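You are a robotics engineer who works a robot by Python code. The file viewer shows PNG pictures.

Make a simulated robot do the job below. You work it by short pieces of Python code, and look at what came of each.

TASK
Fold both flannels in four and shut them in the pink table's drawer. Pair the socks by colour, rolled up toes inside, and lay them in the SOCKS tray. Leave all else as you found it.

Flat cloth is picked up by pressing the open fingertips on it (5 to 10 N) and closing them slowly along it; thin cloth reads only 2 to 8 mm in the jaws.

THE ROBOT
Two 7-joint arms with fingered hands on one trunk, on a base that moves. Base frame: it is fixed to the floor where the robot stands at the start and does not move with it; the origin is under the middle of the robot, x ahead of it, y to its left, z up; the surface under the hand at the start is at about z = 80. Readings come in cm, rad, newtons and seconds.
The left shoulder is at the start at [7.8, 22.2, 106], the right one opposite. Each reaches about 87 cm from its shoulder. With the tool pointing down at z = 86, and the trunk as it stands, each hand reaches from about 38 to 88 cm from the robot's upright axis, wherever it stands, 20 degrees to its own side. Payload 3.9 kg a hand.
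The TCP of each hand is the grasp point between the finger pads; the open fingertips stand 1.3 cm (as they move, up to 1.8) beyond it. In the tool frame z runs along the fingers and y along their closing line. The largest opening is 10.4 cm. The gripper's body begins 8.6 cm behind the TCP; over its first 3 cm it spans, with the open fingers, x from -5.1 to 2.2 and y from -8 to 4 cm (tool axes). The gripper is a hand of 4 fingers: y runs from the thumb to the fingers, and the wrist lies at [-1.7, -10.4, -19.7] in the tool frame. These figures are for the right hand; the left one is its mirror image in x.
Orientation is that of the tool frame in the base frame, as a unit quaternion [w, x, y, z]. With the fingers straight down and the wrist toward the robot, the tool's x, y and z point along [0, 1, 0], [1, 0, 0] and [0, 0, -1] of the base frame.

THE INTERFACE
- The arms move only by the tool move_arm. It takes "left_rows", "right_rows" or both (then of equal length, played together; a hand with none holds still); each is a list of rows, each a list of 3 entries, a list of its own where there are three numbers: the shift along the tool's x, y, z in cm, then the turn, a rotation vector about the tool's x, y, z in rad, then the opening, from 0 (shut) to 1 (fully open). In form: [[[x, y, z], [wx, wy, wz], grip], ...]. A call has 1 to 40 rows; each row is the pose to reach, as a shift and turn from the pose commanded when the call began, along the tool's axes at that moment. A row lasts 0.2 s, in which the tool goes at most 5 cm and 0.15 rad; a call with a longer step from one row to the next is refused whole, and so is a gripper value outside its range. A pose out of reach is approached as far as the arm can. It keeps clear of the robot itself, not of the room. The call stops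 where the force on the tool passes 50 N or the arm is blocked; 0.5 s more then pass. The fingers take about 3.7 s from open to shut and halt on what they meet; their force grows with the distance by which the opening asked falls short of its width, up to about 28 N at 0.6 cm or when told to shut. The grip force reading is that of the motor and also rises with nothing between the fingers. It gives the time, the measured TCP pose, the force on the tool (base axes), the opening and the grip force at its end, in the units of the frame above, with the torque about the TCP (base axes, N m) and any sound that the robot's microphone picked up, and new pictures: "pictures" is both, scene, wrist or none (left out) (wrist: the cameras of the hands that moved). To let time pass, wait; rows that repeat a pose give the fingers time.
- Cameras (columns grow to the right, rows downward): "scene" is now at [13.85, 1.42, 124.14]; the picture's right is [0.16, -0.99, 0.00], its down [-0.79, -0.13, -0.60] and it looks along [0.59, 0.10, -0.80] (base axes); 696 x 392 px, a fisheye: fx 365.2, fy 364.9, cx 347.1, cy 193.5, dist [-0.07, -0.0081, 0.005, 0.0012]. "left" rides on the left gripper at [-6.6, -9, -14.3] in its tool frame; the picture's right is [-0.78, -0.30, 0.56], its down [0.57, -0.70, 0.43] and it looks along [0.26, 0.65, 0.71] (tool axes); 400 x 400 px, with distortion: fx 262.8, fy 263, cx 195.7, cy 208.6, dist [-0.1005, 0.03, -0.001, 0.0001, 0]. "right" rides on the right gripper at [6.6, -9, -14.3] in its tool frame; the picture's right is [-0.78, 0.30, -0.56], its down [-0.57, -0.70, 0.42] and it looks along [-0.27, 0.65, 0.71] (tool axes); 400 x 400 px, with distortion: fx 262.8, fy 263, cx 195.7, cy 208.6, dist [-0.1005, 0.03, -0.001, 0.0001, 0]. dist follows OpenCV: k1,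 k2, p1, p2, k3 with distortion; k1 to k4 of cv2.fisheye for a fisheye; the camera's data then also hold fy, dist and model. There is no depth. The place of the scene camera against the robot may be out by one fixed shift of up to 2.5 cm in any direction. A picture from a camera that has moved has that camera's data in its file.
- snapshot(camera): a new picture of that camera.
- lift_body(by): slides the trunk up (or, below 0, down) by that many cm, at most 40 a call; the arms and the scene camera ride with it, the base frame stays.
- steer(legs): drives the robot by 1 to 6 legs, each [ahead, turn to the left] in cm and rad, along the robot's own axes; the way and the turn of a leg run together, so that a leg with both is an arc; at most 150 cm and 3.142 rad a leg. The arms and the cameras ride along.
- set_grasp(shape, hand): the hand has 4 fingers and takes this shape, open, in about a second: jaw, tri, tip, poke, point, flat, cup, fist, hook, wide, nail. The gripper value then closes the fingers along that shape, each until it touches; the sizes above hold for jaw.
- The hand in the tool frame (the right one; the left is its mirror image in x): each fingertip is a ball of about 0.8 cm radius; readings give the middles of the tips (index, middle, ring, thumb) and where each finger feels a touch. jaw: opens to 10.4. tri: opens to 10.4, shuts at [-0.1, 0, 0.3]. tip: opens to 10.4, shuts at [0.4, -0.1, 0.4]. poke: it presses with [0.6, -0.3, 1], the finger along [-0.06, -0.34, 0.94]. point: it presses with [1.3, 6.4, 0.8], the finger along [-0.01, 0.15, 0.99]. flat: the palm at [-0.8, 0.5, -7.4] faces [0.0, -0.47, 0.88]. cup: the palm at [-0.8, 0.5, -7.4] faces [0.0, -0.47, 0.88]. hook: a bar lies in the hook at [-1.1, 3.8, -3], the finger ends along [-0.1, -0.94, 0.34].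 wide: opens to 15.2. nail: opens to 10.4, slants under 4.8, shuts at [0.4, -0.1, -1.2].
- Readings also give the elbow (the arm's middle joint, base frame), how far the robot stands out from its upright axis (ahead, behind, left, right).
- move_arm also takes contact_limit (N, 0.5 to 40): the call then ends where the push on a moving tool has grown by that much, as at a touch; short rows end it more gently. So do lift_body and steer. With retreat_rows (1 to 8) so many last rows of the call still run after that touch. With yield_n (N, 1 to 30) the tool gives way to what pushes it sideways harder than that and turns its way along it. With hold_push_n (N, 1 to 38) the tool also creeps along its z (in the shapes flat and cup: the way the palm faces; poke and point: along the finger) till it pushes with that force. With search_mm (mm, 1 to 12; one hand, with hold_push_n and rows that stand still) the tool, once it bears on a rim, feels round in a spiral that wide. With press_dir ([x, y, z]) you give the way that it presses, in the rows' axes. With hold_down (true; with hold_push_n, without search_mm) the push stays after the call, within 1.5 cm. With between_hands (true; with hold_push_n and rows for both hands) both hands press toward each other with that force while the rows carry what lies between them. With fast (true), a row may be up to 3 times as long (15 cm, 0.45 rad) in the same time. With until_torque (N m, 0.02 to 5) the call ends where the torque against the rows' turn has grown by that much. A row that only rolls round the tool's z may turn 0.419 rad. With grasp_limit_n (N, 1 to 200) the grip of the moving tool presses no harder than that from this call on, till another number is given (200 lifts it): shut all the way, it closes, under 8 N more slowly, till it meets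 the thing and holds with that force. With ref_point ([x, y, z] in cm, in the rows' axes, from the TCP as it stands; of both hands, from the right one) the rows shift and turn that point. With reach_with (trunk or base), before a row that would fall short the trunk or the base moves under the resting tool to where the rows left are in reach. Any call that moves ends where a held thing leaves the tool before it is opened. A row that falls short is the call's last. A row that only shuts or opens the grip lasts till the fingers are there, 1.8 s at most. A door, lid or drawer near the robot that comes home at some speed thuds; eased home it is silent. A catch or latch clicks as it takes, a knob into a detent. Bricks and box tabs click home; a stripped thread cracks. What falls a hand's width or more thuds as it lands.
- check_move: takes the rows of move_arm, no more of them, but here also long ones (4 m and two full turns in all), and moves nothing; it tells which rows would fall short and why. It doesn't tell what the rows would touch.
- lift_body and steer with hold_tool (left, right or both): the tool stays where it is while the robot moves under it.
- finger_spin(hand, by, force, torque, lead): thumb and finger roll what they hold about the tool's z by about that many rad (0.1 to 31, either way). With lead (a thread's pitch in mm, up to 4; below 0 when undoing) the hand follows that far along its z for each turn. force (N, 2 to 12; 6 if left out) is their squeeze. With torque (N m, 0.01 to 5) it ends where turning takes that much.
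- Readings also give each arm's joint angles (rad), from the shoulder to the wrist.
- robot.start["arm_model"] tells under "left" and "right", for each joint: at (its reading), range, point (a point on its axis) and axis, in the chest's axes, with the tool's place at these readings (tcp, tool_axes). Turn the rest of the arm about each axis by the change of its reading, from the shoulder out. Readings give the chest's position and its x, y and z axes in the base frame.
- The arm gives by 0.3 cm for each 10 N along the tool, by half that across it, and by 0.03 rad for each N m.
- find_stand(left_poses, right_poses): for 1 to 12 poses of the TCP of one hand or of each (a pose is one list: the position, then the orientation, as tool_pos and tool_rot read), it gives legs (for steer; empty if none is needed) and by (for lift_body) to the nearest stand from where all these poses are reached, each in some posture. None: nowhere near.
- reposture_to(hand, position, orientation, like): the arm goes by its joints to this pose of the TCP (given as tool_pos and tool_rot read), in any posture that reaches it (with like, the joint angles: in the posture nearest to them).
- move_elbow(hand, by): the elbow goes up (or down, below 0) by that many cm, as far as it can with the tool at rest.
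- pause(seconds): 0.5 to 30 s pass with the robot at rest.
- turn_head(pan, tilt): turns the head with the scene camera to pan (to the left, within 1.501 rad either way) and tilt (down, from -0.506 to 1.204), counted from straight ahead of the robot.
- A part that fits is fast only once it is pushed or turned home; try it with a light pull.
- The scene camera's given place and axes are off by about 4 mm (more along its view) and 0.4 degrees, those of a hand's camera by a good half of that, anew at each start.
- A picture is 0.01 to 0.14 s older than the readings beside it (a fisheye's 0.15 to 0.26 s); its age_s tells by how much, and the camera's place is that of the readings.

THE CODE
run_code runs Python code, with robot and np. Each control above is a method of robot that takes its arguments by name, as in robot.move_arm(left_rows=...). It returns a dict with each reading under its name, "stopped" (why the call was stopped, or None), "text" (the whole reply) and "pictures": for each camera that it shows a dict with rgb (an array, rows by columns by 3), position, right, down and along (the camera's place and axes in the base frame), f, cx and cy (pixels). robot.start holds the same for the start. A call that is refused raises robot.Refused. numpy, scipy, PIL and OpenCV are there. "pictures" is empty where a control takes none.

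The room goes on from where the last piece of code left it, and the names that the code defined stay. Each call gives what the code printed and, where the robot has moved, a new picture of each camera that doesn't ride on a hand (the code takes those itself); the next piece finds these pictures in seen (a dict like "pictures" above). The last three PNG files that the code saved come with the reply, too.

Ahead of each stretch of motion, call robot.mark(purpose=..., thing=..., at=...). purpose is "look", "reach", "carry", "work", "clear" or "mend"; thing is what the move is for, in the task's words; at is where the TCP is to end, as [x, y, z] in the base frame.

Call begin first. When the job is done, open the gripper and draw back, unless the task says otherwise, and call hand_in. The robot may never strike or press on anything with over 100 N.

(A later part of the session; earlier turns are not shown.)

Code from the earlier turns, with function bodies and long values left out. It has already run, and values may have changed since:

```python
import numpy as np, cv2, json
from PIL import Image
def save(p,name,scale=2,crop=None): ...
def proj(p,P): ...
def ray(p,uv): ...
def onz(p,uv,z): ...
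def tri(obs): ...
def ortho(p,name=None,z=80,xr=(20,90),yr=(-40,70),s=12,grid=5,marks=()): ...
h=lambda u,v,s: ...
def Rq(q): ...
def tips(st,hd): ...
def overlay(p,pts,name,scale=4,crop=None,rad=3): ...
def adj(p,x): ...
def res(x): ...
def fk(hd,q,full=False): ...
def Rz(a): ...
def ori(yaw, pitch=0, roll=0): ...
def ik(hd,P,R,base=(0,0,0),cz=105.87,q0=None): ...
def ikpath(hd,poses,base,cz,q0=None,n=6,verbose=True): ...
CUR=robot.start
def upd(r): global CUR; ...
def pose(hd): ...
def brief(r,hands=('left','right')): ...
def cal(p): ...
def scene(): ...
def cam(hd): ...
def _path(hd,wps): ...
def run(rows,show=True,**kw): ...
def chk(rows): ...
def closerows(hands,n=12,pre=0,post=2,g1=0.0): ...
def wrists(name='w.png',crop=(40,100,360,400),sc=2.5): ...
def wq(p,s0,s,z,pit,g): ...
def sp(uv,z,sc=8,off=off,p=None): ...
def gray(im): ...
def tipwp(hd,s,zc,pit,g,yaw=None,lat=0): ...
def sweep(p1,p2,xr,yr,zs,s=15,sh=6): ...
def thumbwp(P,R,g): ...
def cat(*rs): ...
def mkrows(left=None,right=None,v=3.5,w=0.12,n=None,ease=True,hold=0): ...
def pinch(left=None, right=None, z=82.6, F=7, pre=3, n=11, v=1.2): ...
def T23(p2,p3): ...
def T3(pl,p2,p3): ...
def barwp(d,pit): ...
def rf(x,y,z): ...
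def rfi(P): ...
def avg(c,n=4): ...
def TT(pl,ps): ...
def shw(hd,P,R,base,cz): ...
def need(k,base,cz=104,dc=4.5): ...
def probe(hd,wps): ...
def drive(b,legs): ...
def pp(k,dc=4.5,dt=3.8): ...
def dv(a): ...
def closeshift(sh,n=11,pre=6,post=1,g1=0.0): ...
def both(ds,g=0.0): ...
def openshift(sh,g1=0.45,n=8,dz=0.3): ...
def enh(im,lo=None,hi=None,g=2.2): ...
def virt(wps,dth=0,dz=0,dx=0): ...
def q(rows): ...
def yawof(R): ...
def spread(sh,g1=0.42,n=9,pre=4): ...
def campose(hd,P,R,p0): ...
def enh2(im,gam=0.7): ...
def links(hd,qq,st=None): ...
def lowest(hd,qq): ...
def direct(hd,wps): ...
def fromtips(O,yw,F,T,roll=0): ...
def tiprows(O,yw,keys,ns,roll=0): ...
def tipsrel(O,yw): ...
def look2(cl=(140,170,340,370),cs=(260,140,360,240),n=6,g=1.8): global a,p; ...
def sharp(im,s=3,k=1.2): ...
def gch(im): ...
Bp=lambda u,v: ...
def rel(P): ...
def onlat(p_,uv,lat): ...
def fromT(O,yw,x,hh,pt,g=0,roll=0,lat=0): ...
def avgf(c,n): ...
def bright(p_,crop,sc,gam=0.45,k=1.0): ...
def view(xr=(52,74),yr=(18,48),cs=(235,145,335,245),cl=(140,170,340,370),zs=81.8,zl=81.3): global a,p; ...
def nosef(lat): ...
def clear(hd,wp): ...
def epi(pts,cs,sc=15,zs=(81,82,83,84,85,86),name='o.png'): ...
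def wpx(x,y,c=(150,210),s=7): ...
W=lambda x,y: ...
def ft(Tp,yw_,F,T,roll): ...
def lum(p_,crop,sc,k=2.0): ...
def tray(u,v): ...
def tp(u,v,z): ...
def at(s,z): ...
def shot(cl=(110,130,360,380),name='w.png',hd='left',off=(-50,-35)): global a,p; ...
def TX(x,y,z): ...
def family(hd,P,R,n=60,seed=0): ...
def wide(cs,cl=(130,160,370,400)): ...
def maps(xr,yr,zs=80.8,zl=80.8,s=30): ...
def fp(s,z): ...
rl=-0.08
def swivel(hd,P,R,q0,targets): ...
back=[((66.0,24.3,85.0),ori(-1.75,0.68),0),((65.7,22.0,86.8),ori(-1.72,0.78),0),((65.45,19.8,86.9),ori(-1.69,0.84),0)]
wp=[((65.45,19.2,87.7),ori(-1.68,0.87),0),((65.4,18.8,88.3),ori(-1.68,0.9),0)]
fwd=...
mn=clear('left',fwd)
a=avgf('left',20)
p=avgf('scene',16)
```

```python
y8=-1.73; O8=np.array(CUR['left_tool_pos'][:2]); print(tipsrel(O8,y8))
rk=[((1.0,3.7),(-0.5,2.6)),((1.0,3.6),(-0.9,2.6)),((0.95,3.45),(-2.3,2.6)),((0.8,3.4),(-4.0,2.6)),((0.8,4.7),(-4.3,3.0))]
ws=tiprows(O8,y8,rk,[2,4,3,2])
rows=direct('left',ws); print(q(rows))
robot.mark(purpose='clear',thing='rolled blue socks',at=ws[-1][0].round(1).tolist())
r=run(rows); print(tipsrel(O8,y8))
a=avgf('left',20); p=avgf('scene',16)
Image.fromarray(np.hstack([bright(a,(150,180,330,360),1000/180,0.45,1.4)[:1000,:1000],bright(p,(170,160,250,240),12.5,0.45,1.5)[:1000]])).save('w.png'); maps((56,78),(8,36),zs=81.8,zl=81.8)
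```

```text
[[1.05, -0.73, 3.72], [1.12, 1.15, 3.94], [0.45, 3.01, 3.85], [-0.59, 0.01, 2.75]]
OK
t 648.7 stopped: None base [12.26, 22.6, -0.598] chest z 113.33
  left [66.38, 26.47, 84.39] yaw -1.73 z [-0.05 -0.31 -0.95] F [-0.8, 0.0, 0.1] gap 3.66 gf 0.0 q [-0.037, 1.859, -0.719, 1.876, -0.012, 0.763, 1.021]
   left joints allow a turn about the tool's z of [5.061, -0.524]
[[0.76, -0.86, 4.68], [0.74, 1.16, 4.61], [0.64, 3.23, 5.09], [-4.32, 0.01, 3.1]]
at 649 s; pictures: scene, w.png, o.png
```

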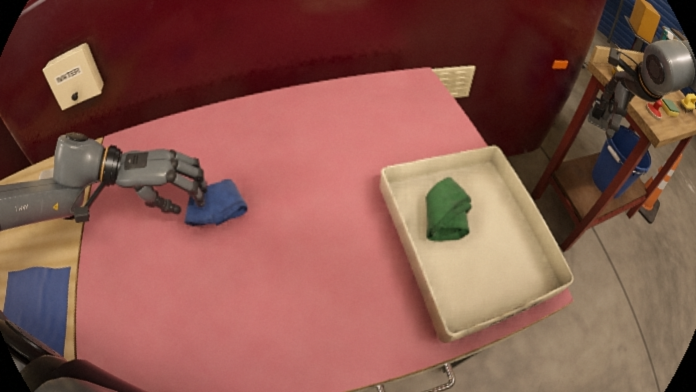

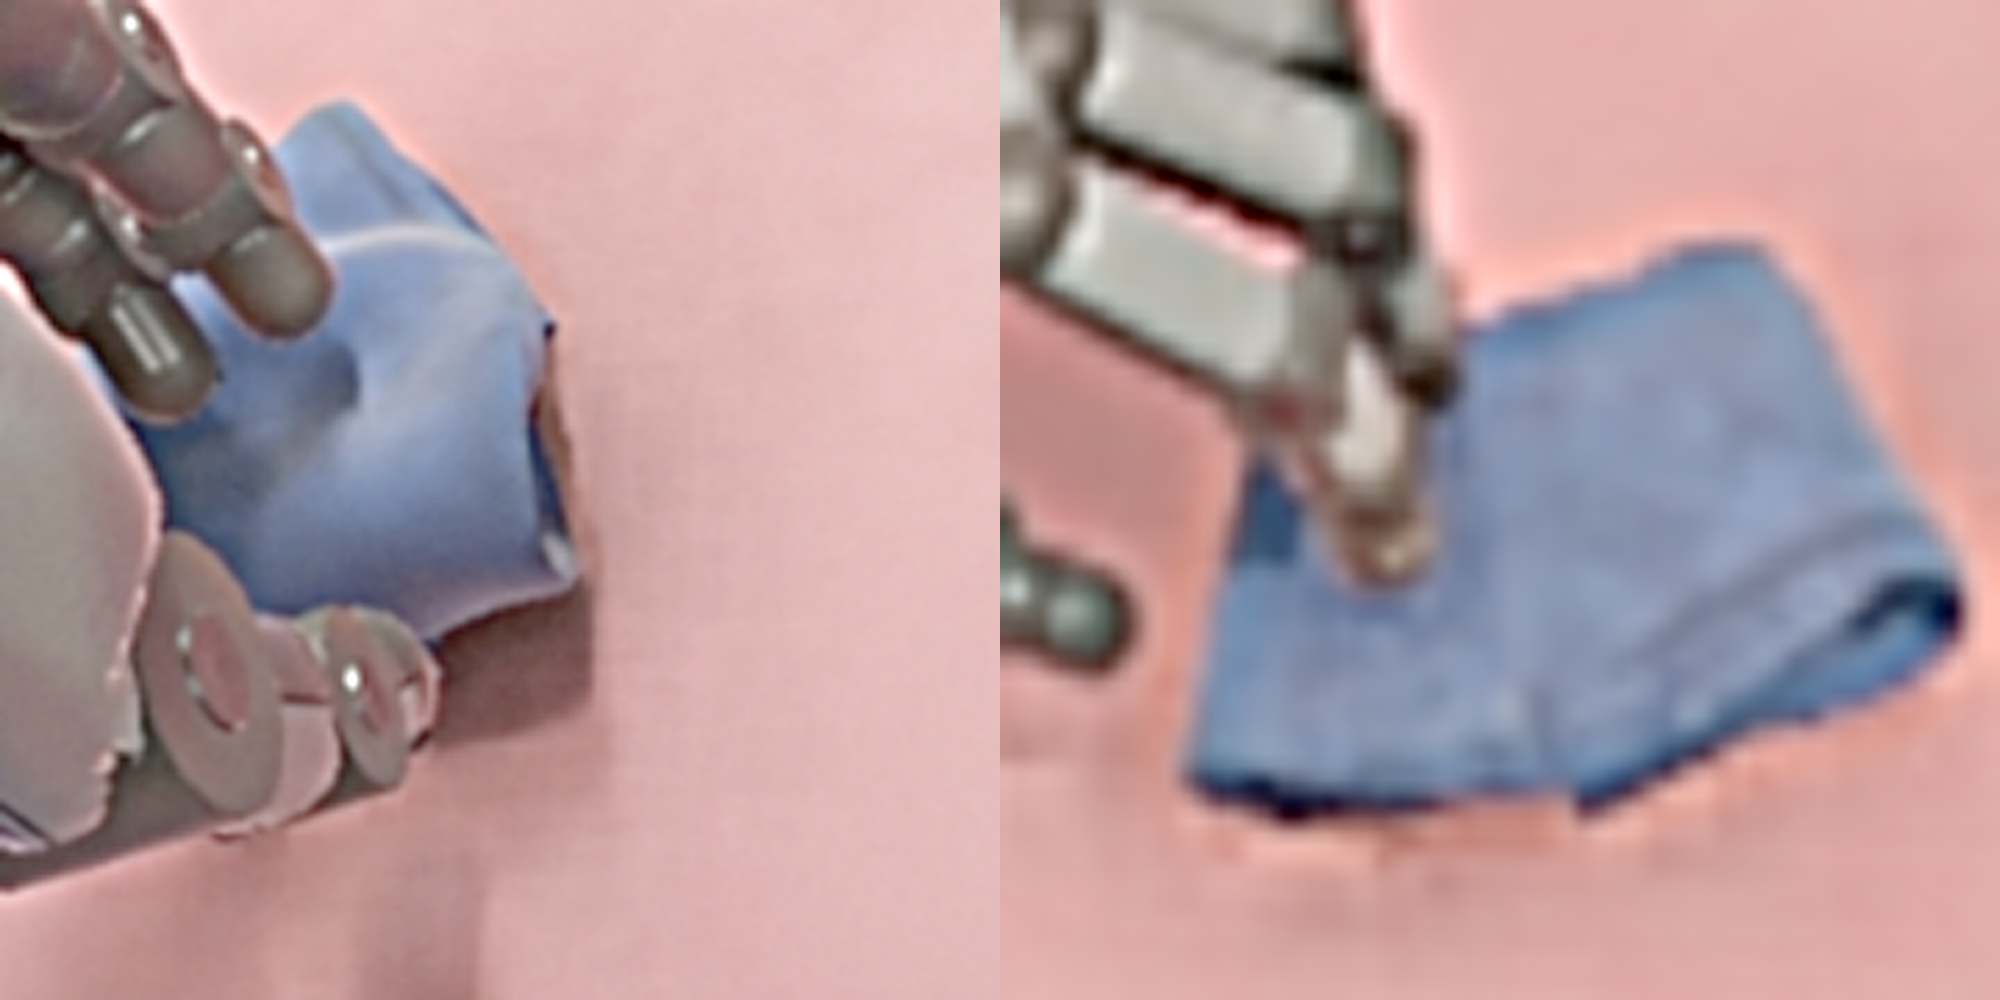

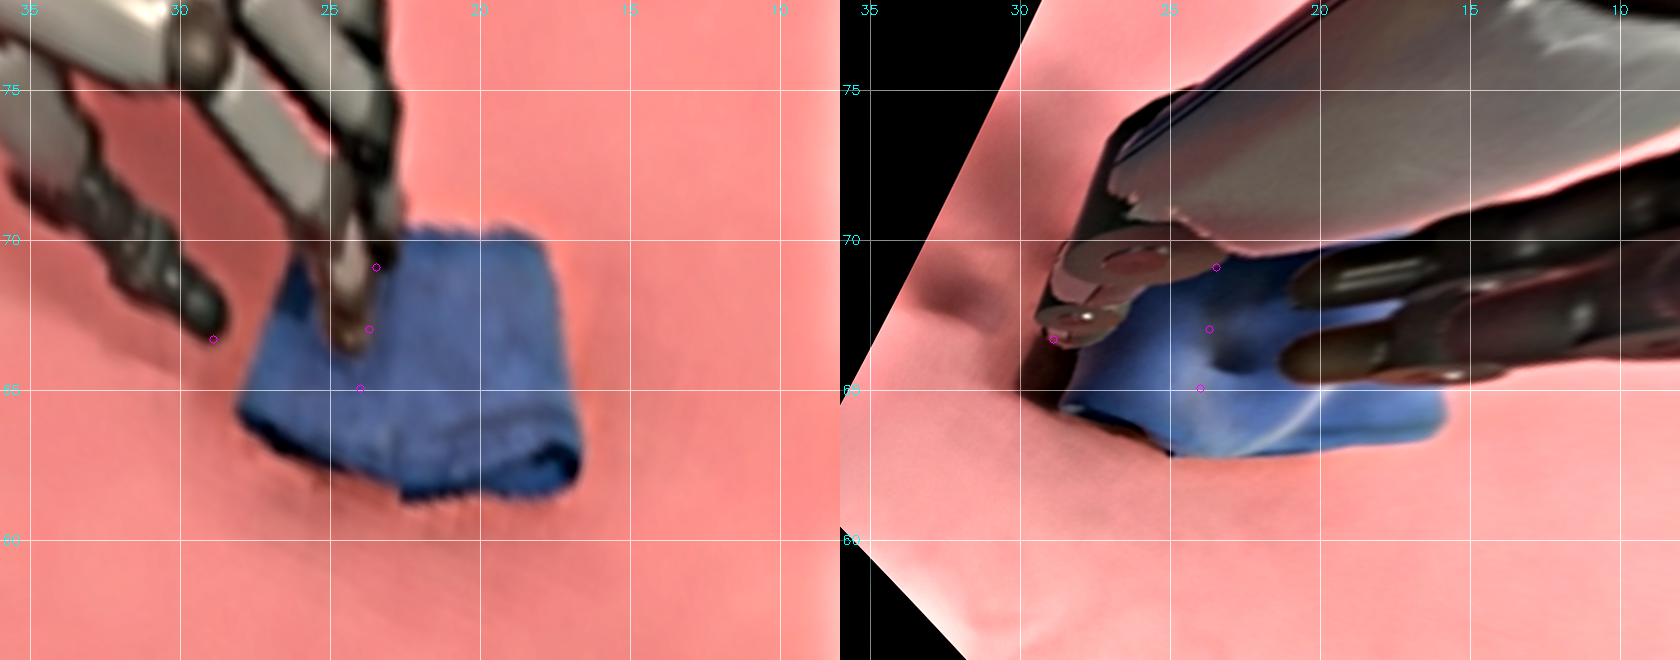

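```python
O9=np.array([66.3,27.3]); y9=-1.76
ka=[fromtips(O9,y9,(0.5,4.8),(-2.6,3.9),-0.03),fromtips(O9,y9,(-1.5,3.9),(-3.5,3.4),rl),fromtips(O9,y9,(-1.4,2.0),(-3.3,1.7),rl),fromtips(O9,y9,(0,1.95),(-1.9,1.7),rl),fromtips(O9,y9,(1.6,1.95),(-0.3,1.7),rl)]
mn=clear('left',ka); rows=mkrows(left=ka,v=0.9,w=0.06); print(len(rows['left_rows']),q(rows))
robot.mark(purpose='work',thing='blue socks: tighten the roll',at=ka[-1][0].round(1).tolist())
r=run(rows); print(tipsrel(O9,y9))
a=avgf('left',16); p=avgf('scene',16)
Image.fromarray(np.hstack([bright(a,(150,180,330,360),1000/180,0.45,1.4)[:1000,:1000],bright(p,(175,160,260,245),1000/85,0.45,1.5)[:1000,:1000]])).save('w.png'); maps((56,78),(8,36),zs=81.8,zl=81.3)
```

```text
[66.5 28.4 84.9] [-0.04  1.9  -0.73  1.84 -0.03  0.85  1.04] 0.0 0.0 margin 0.66 low 11.7 elbow z 120.8
[66.8 29.8 84.2] [-0.01  1.86 -0.74  1.76 -0.15  0.92  1.14] 0.01 0.0 margin 0.71 low 11.4 elbow z 119.6
[66.8 29.7 82.4] [ 0.04  1.81 -0.75  1.75 -0.31  0.87  1.27] 0.0 0.0 margin 0.76 low 10.9 elbow z 118.3
[66.5 28.3 82.4] [ 0.09  1.78 -0.76  1.76 -0.4   0.84  1.36] 0.0 0.0 margin 0.75 low 11.2 elbow z 117.7
[66.2 26.7 82.4] [ 0.13  1.75 -0.77  1.77 -0.46  0.83  1.43] 0.0 0.0 margin 0.74 low 11.1 elbow z 116.8
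15 OK
t 652.1 stopped: None base [12.26, 22.6, -0.598] chest z 113.33
  left [66.1, 26.7, 82.4] yaw -1.77 z [-0.1  -0.12 -0.99] F [-0.6, 0.1, 0.0] gap 0.39 gf 0.0 q [0.14, 1.744, -0.768, 1.773, -0.468, 0.826, 1.429]
   left joints allow a turn about the tool's z of [5.061, -3.142]
[[1.56, -0.9, 2.01], [1.59, 1.01, 1.8], [1.65, 2.88, 2.23], [-0.33, -0.1, 1.79]]
at 652 s; pictures: scene, w.png, o.png
```

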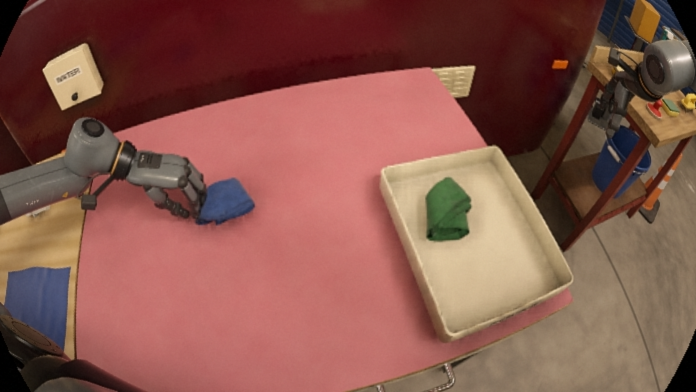

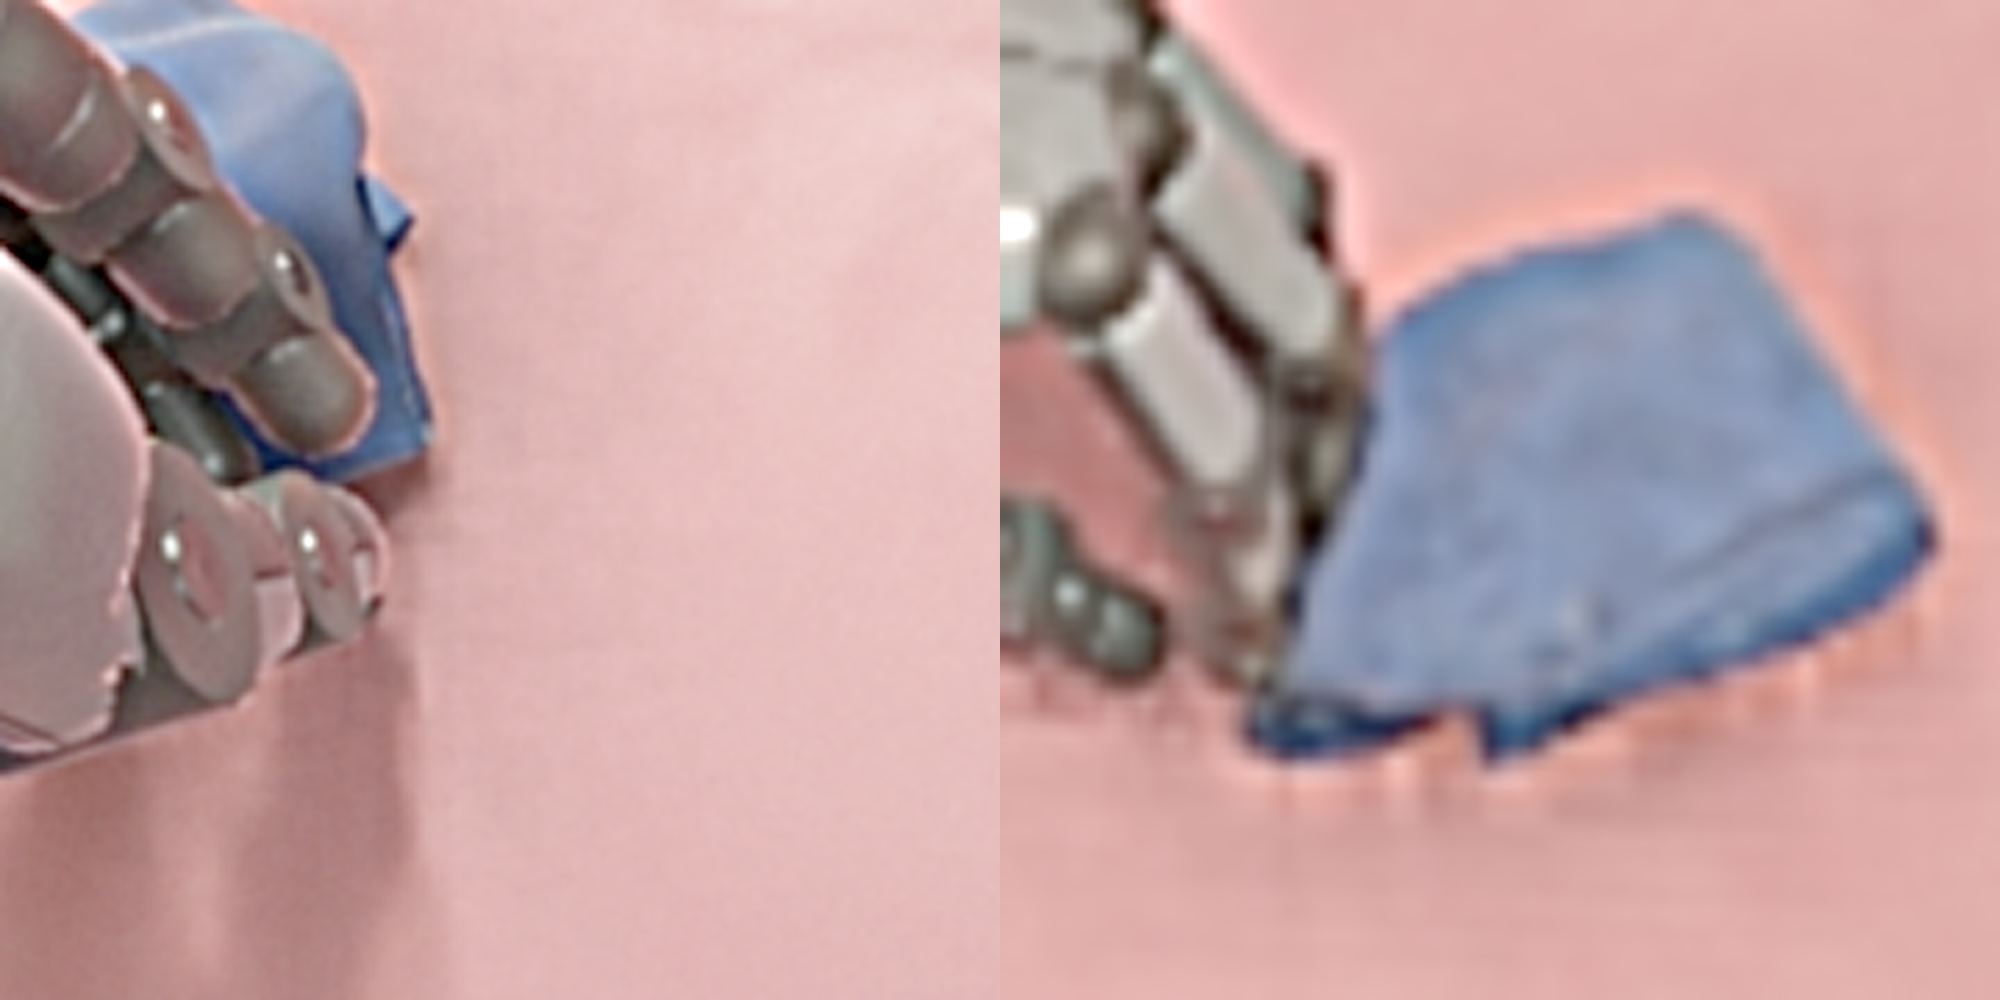

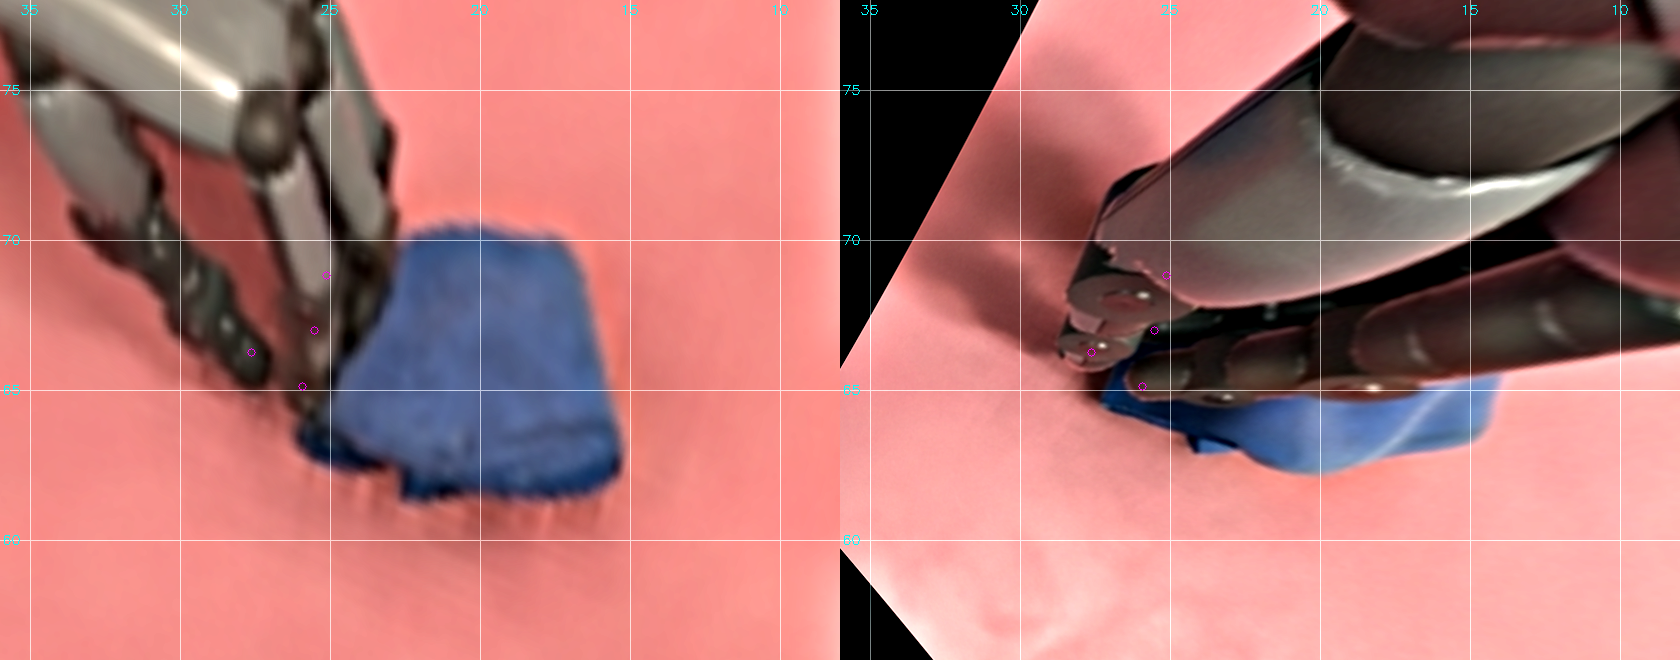

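```python
ka=[fromtips(O9+[-0.4,0],-1.70,(2.6,1.75),(0.7,1.75),rl),fromtips(O9+[-0.8,0],-1.64,(4.2,1.75),(2.3,1.8),rl)]
mn=clear('left',ka); rows=mkrows(left=ka,v=0.5,w=0.04); print(len(rows['left_rows']),q(rows))
r=run(rows); print(tipsrel(O9,y9))
a=avgf('left',16); p=avgf('scene',16)
Image.fromarray(np.hstack([bright(a,(150,170,330,350),1000/180,0.45,1.4)[:1000,:1000],bright(p,(180,160,265,245),1000/85,0.45,1.5)[:1000,:1000]])).save('w.png'); maps((56,78),(8,36),zs=81.8,zl=81.3)
```

```text
[65.7 25.7 82.3] [ 0.25  1.76 -0.82  1.82 -0.69  0.77  1.72] 0.0 0.0 margin 0.69 low 13.1 elbow z 117.2
[65.3 24.  82.4] [ 0.3   1.74 -0.84  1.85 -0.79  0.72  1.89] 0.0 0.0 margin 0.66 low 13.6 elbow z 116.8
15 OK
t 655.5 stopped: None base [12.26, 22.6, -0.598] chest z 113.33
  left [65.4, 23.99, 82.33] yaw -1.64 z [-0.08  0.03 -1.  ] F [-0.6, 0.2, 0.1] gap 0.39 gf 0.1 q [0.323, 1.719, -0.845, 1.843, -0.822, 0.735, 1.915]
   left joints allow a turn about the tool's z of [5.411, -0.524]
[[4.4, -0.97, 1.8], [4.17, 0.93, 1.57], [4.01, 2.79, 1.92], [2.42, -0.4, 1.88]]
at 656 s; pictures: scene, w.png, o.png
```

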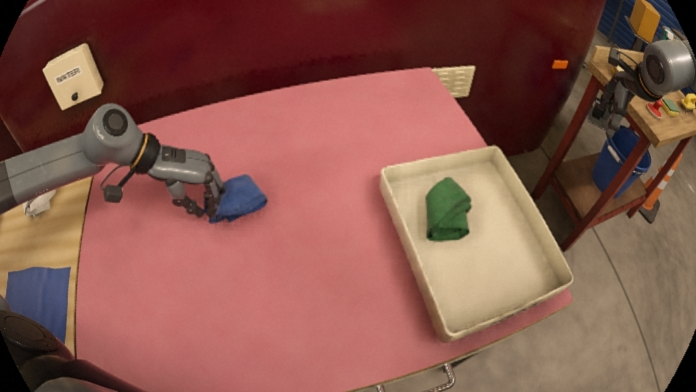

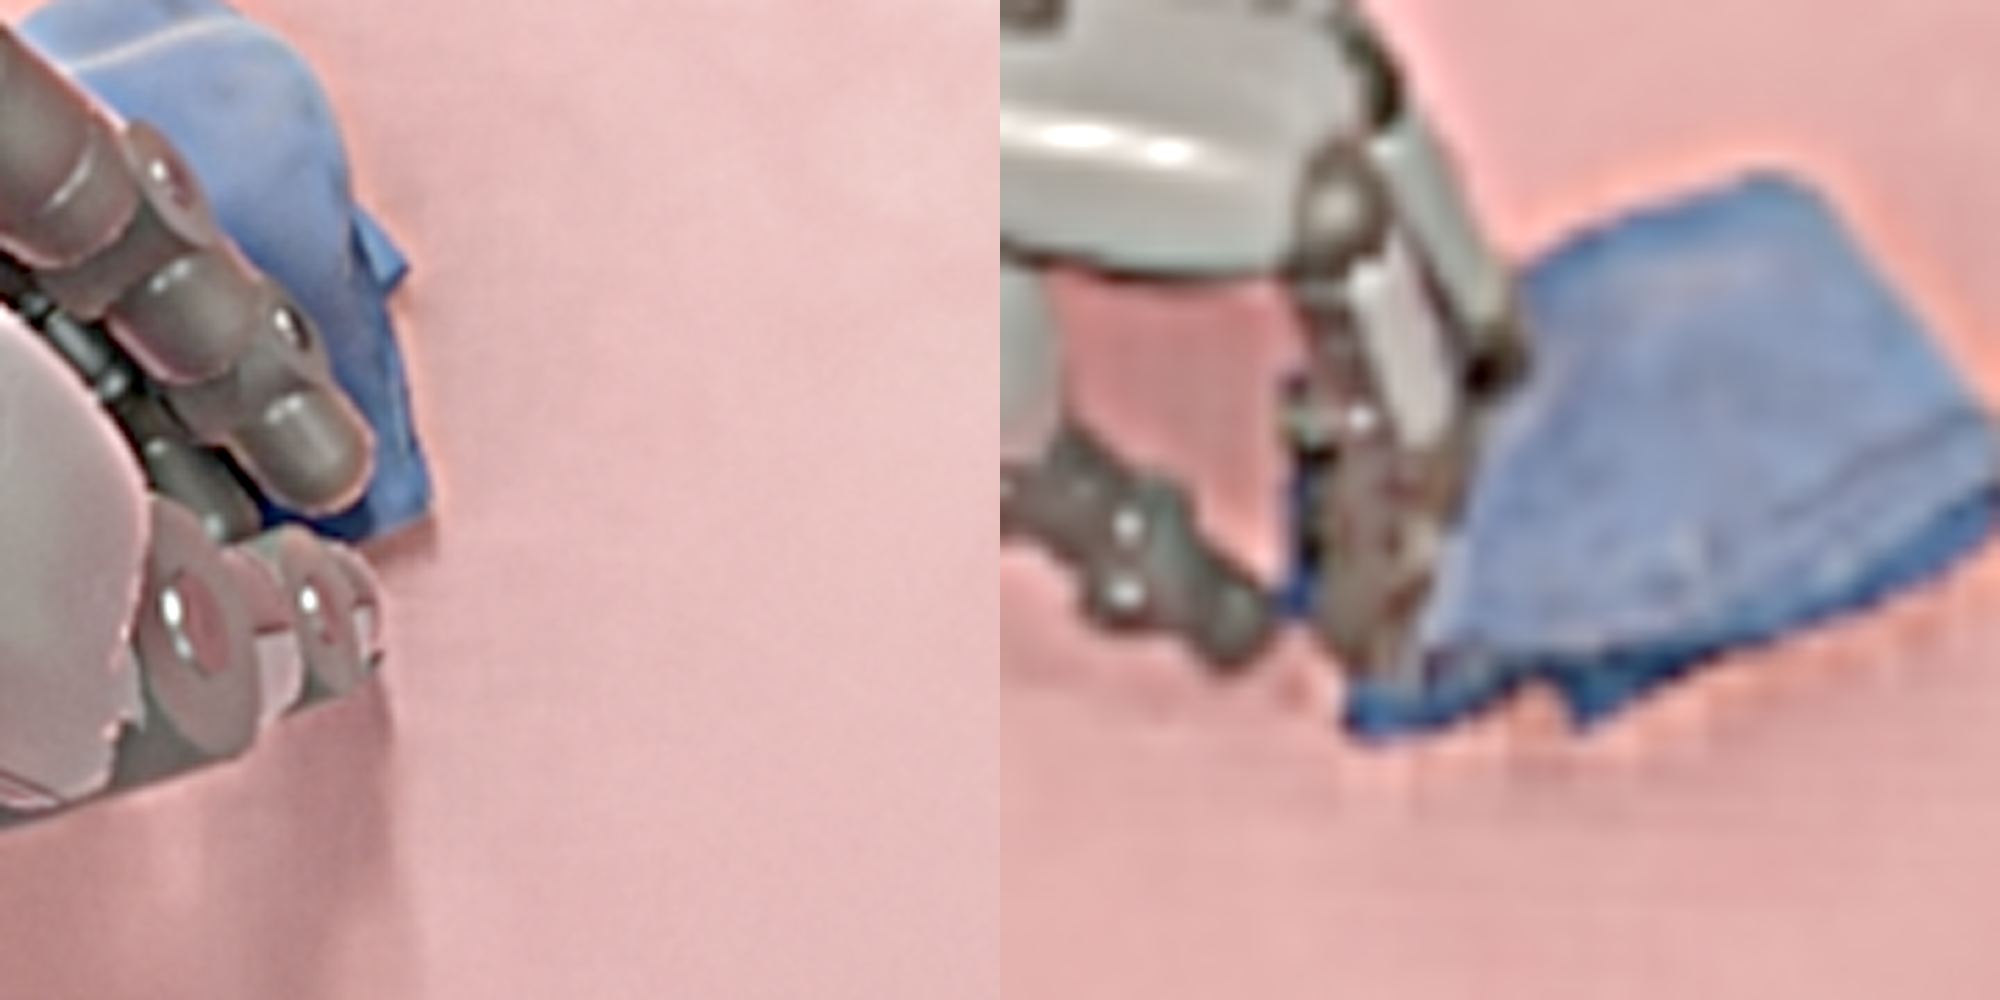

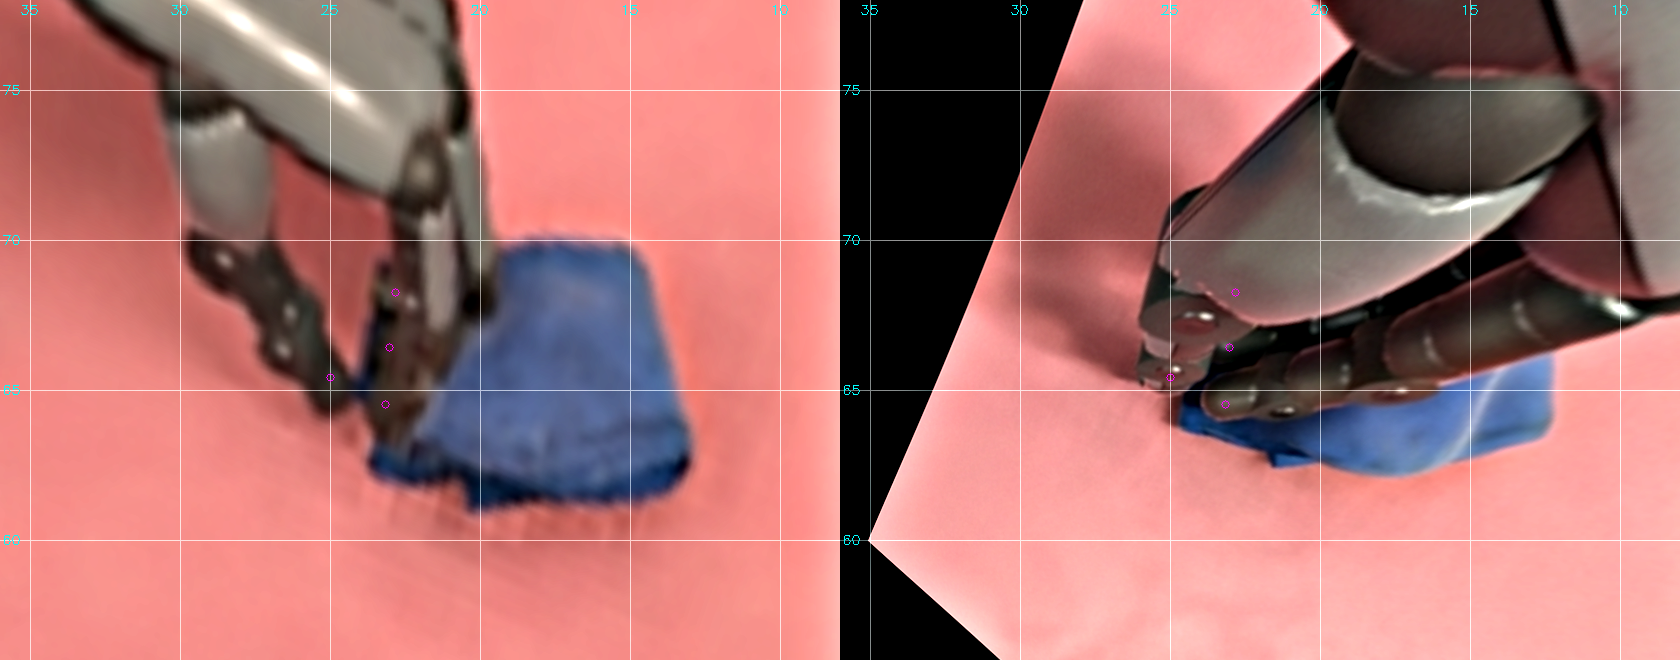

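```python
Oa=np.array([65.9,13.5]); ya=-1.6
ka=[fromtips(Oa,ya,(-10.2,2.6),(-12.1,2.6),rl),fromtips(Oa,ya,(-8.6,5.2),(-11.4,4.6),rl),fromtips(Oa,ya,(-3.5,5.6),(-10.9,4.2),rl),fromtips(Oa,ya,(1.2,4.3),(-10.7,3.4),rl),fromtips(Oa,ya,(1.35,1.5),(-10.6,1.4),rl)]
print([w[2] for w in ka]); mn=clear('left',ka); rows=mkrows(left=ka,v=1.0,w=0.06,n=24); print(len(rows['left_rows']),q(rows))
robot.mark(purpose='work',thing='blue socks: tighten the roll',at=ka[-1][0].round(1).tolist())
r=run(rows); print(tipsrel(Oa,ya))
a=avgf('left',16); p=avgf('scene',16)
Image.fromarray(np.hstack([bright(a,(130,150,350,370),1000/220,0.45,1.4)[:1000,:1000],bright(p,(190,155,280,245),1000/90,0.45,1.5)[:1000,:1000]])).save('w.png'); maps((56,78),(4,32),zs=81.8,zl=81.3)
```

```text
[np.float64(0.024), np.float64(0.117), np.float64(0.566), np.float64(0.989), np.float64(0.99)]
[66.3 24.6 83.2] [ 0.26  1.77 -0.82  1.85 -0.7   0.7   1.83] 0.01 0.0 margin 0.66 low 14.0 elbow z 117.8
[66.2 23.6 85.5] [ 0.07  1.85 -0.72  1.92 -0.23  0.65  1.41] 0.0 0.0 margin 0.6 low 12.8 elbow z 119.5
[66.1 20.8 85.5] [ 0.21  1.75 -0.77  1.89 -0.46  0.64  1.63] 0.01 0.001 margin 0.63 low 13.0 elbow z 117.1
[66.1 18.3 84.4] [ 0.45  1.64 -0.9   1.83 -0.81  0.68  1.98] 0.0 0.0 margin 0.68 low 14.1 elbow z 114.9
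[66.1 18.1 82. ] [ 0.52  1.58 -0.96  1.79 -0.95  0.7   2.09] 0.0 0.0 margin 0.72 low 13.0 elbow z 113.5
24 OK
t 661.0 stopped: None base [12.26, 22.6, -0.598] chest z 113.33
  left [66.02, 18.18, 82.0] yaw -1.60 z [-0.08 -0.01 -1.  ] F [-0.6, 0.1, 0.0] gap 9.57 gf 0.0 q [0.531, 1.571, -0.976, 1.785, -0.944, 0.709, 2.089]
   left joints allow a turn about the tool's z of [5.411, -0.349]
[[1.13, -1.17, 1.67], [1.17, 1.09, 1.42], [1.2, 3.45, 1.48], [-10.7, -0.09, 1.67]]
at 663 s; pictures: scene, w.png, o.png
```

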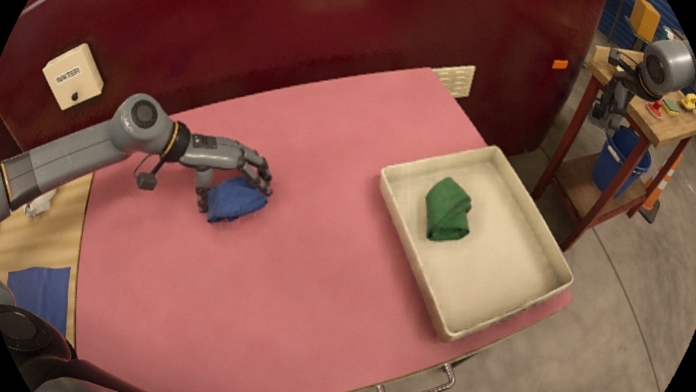

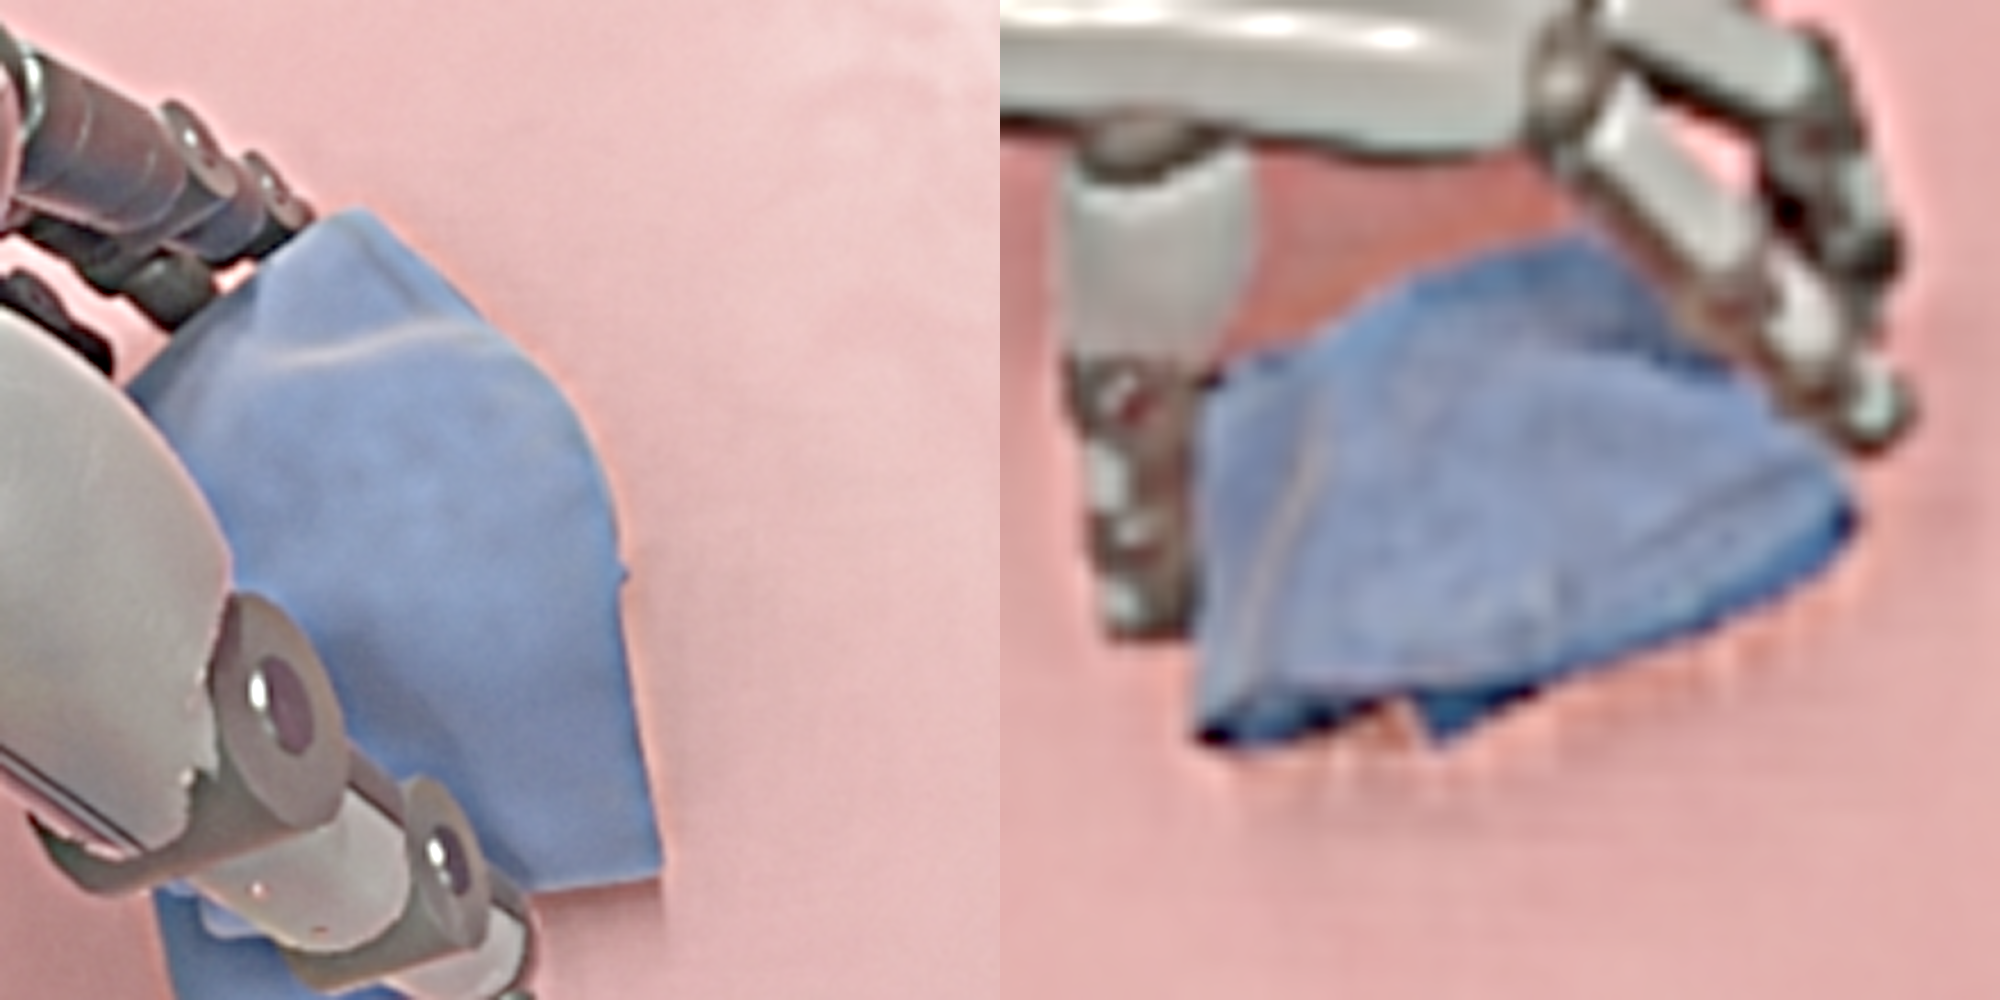

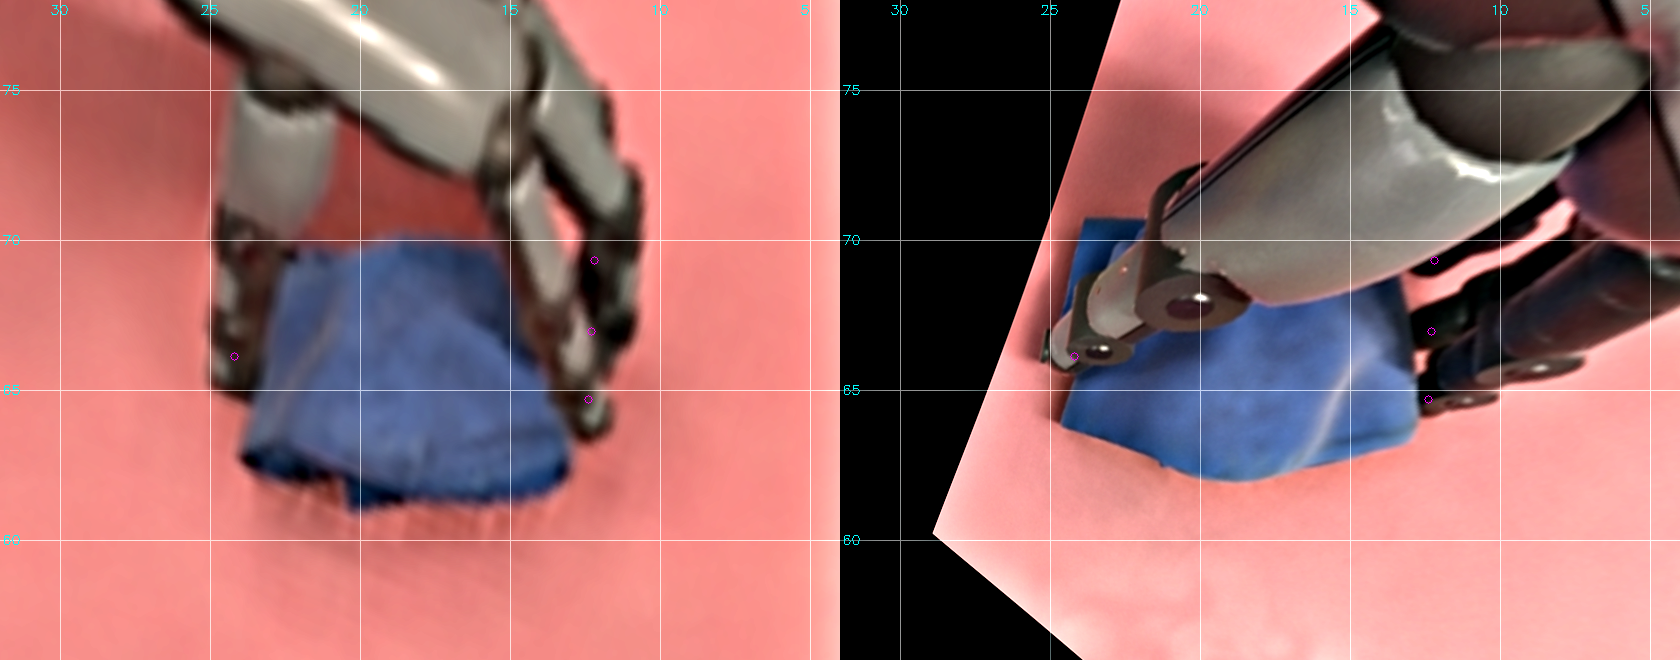

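```python
import inspect
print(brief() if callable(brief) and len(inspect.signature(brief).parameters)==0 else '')
```

```text
at 663 s; pictures: none, as the robot has not moved
```

```python
shot(cl=(60,100,360,400))
maps((55,78),(6,32),zs=82,zl=82)
Image.fromarray(p['rgb']).resize((1392,784),Image.LANCZOS).save('s.png')
print(tipsrel(np.array([65.9,13.5]),-1.6))
print(CUR['left_joint angles'])
```

```text
[[1.13, -1.17, 1.67], [1.17, 1.09, 1.42], [1.2, 3.45, 1.48], [-10.7, -0.09, 1.67]]
[0.531, 1.571, -0.976, 1.785, -0.944, 0.709, 2.089]
at 667 s; pictures: w.png, o.png, s.png
```

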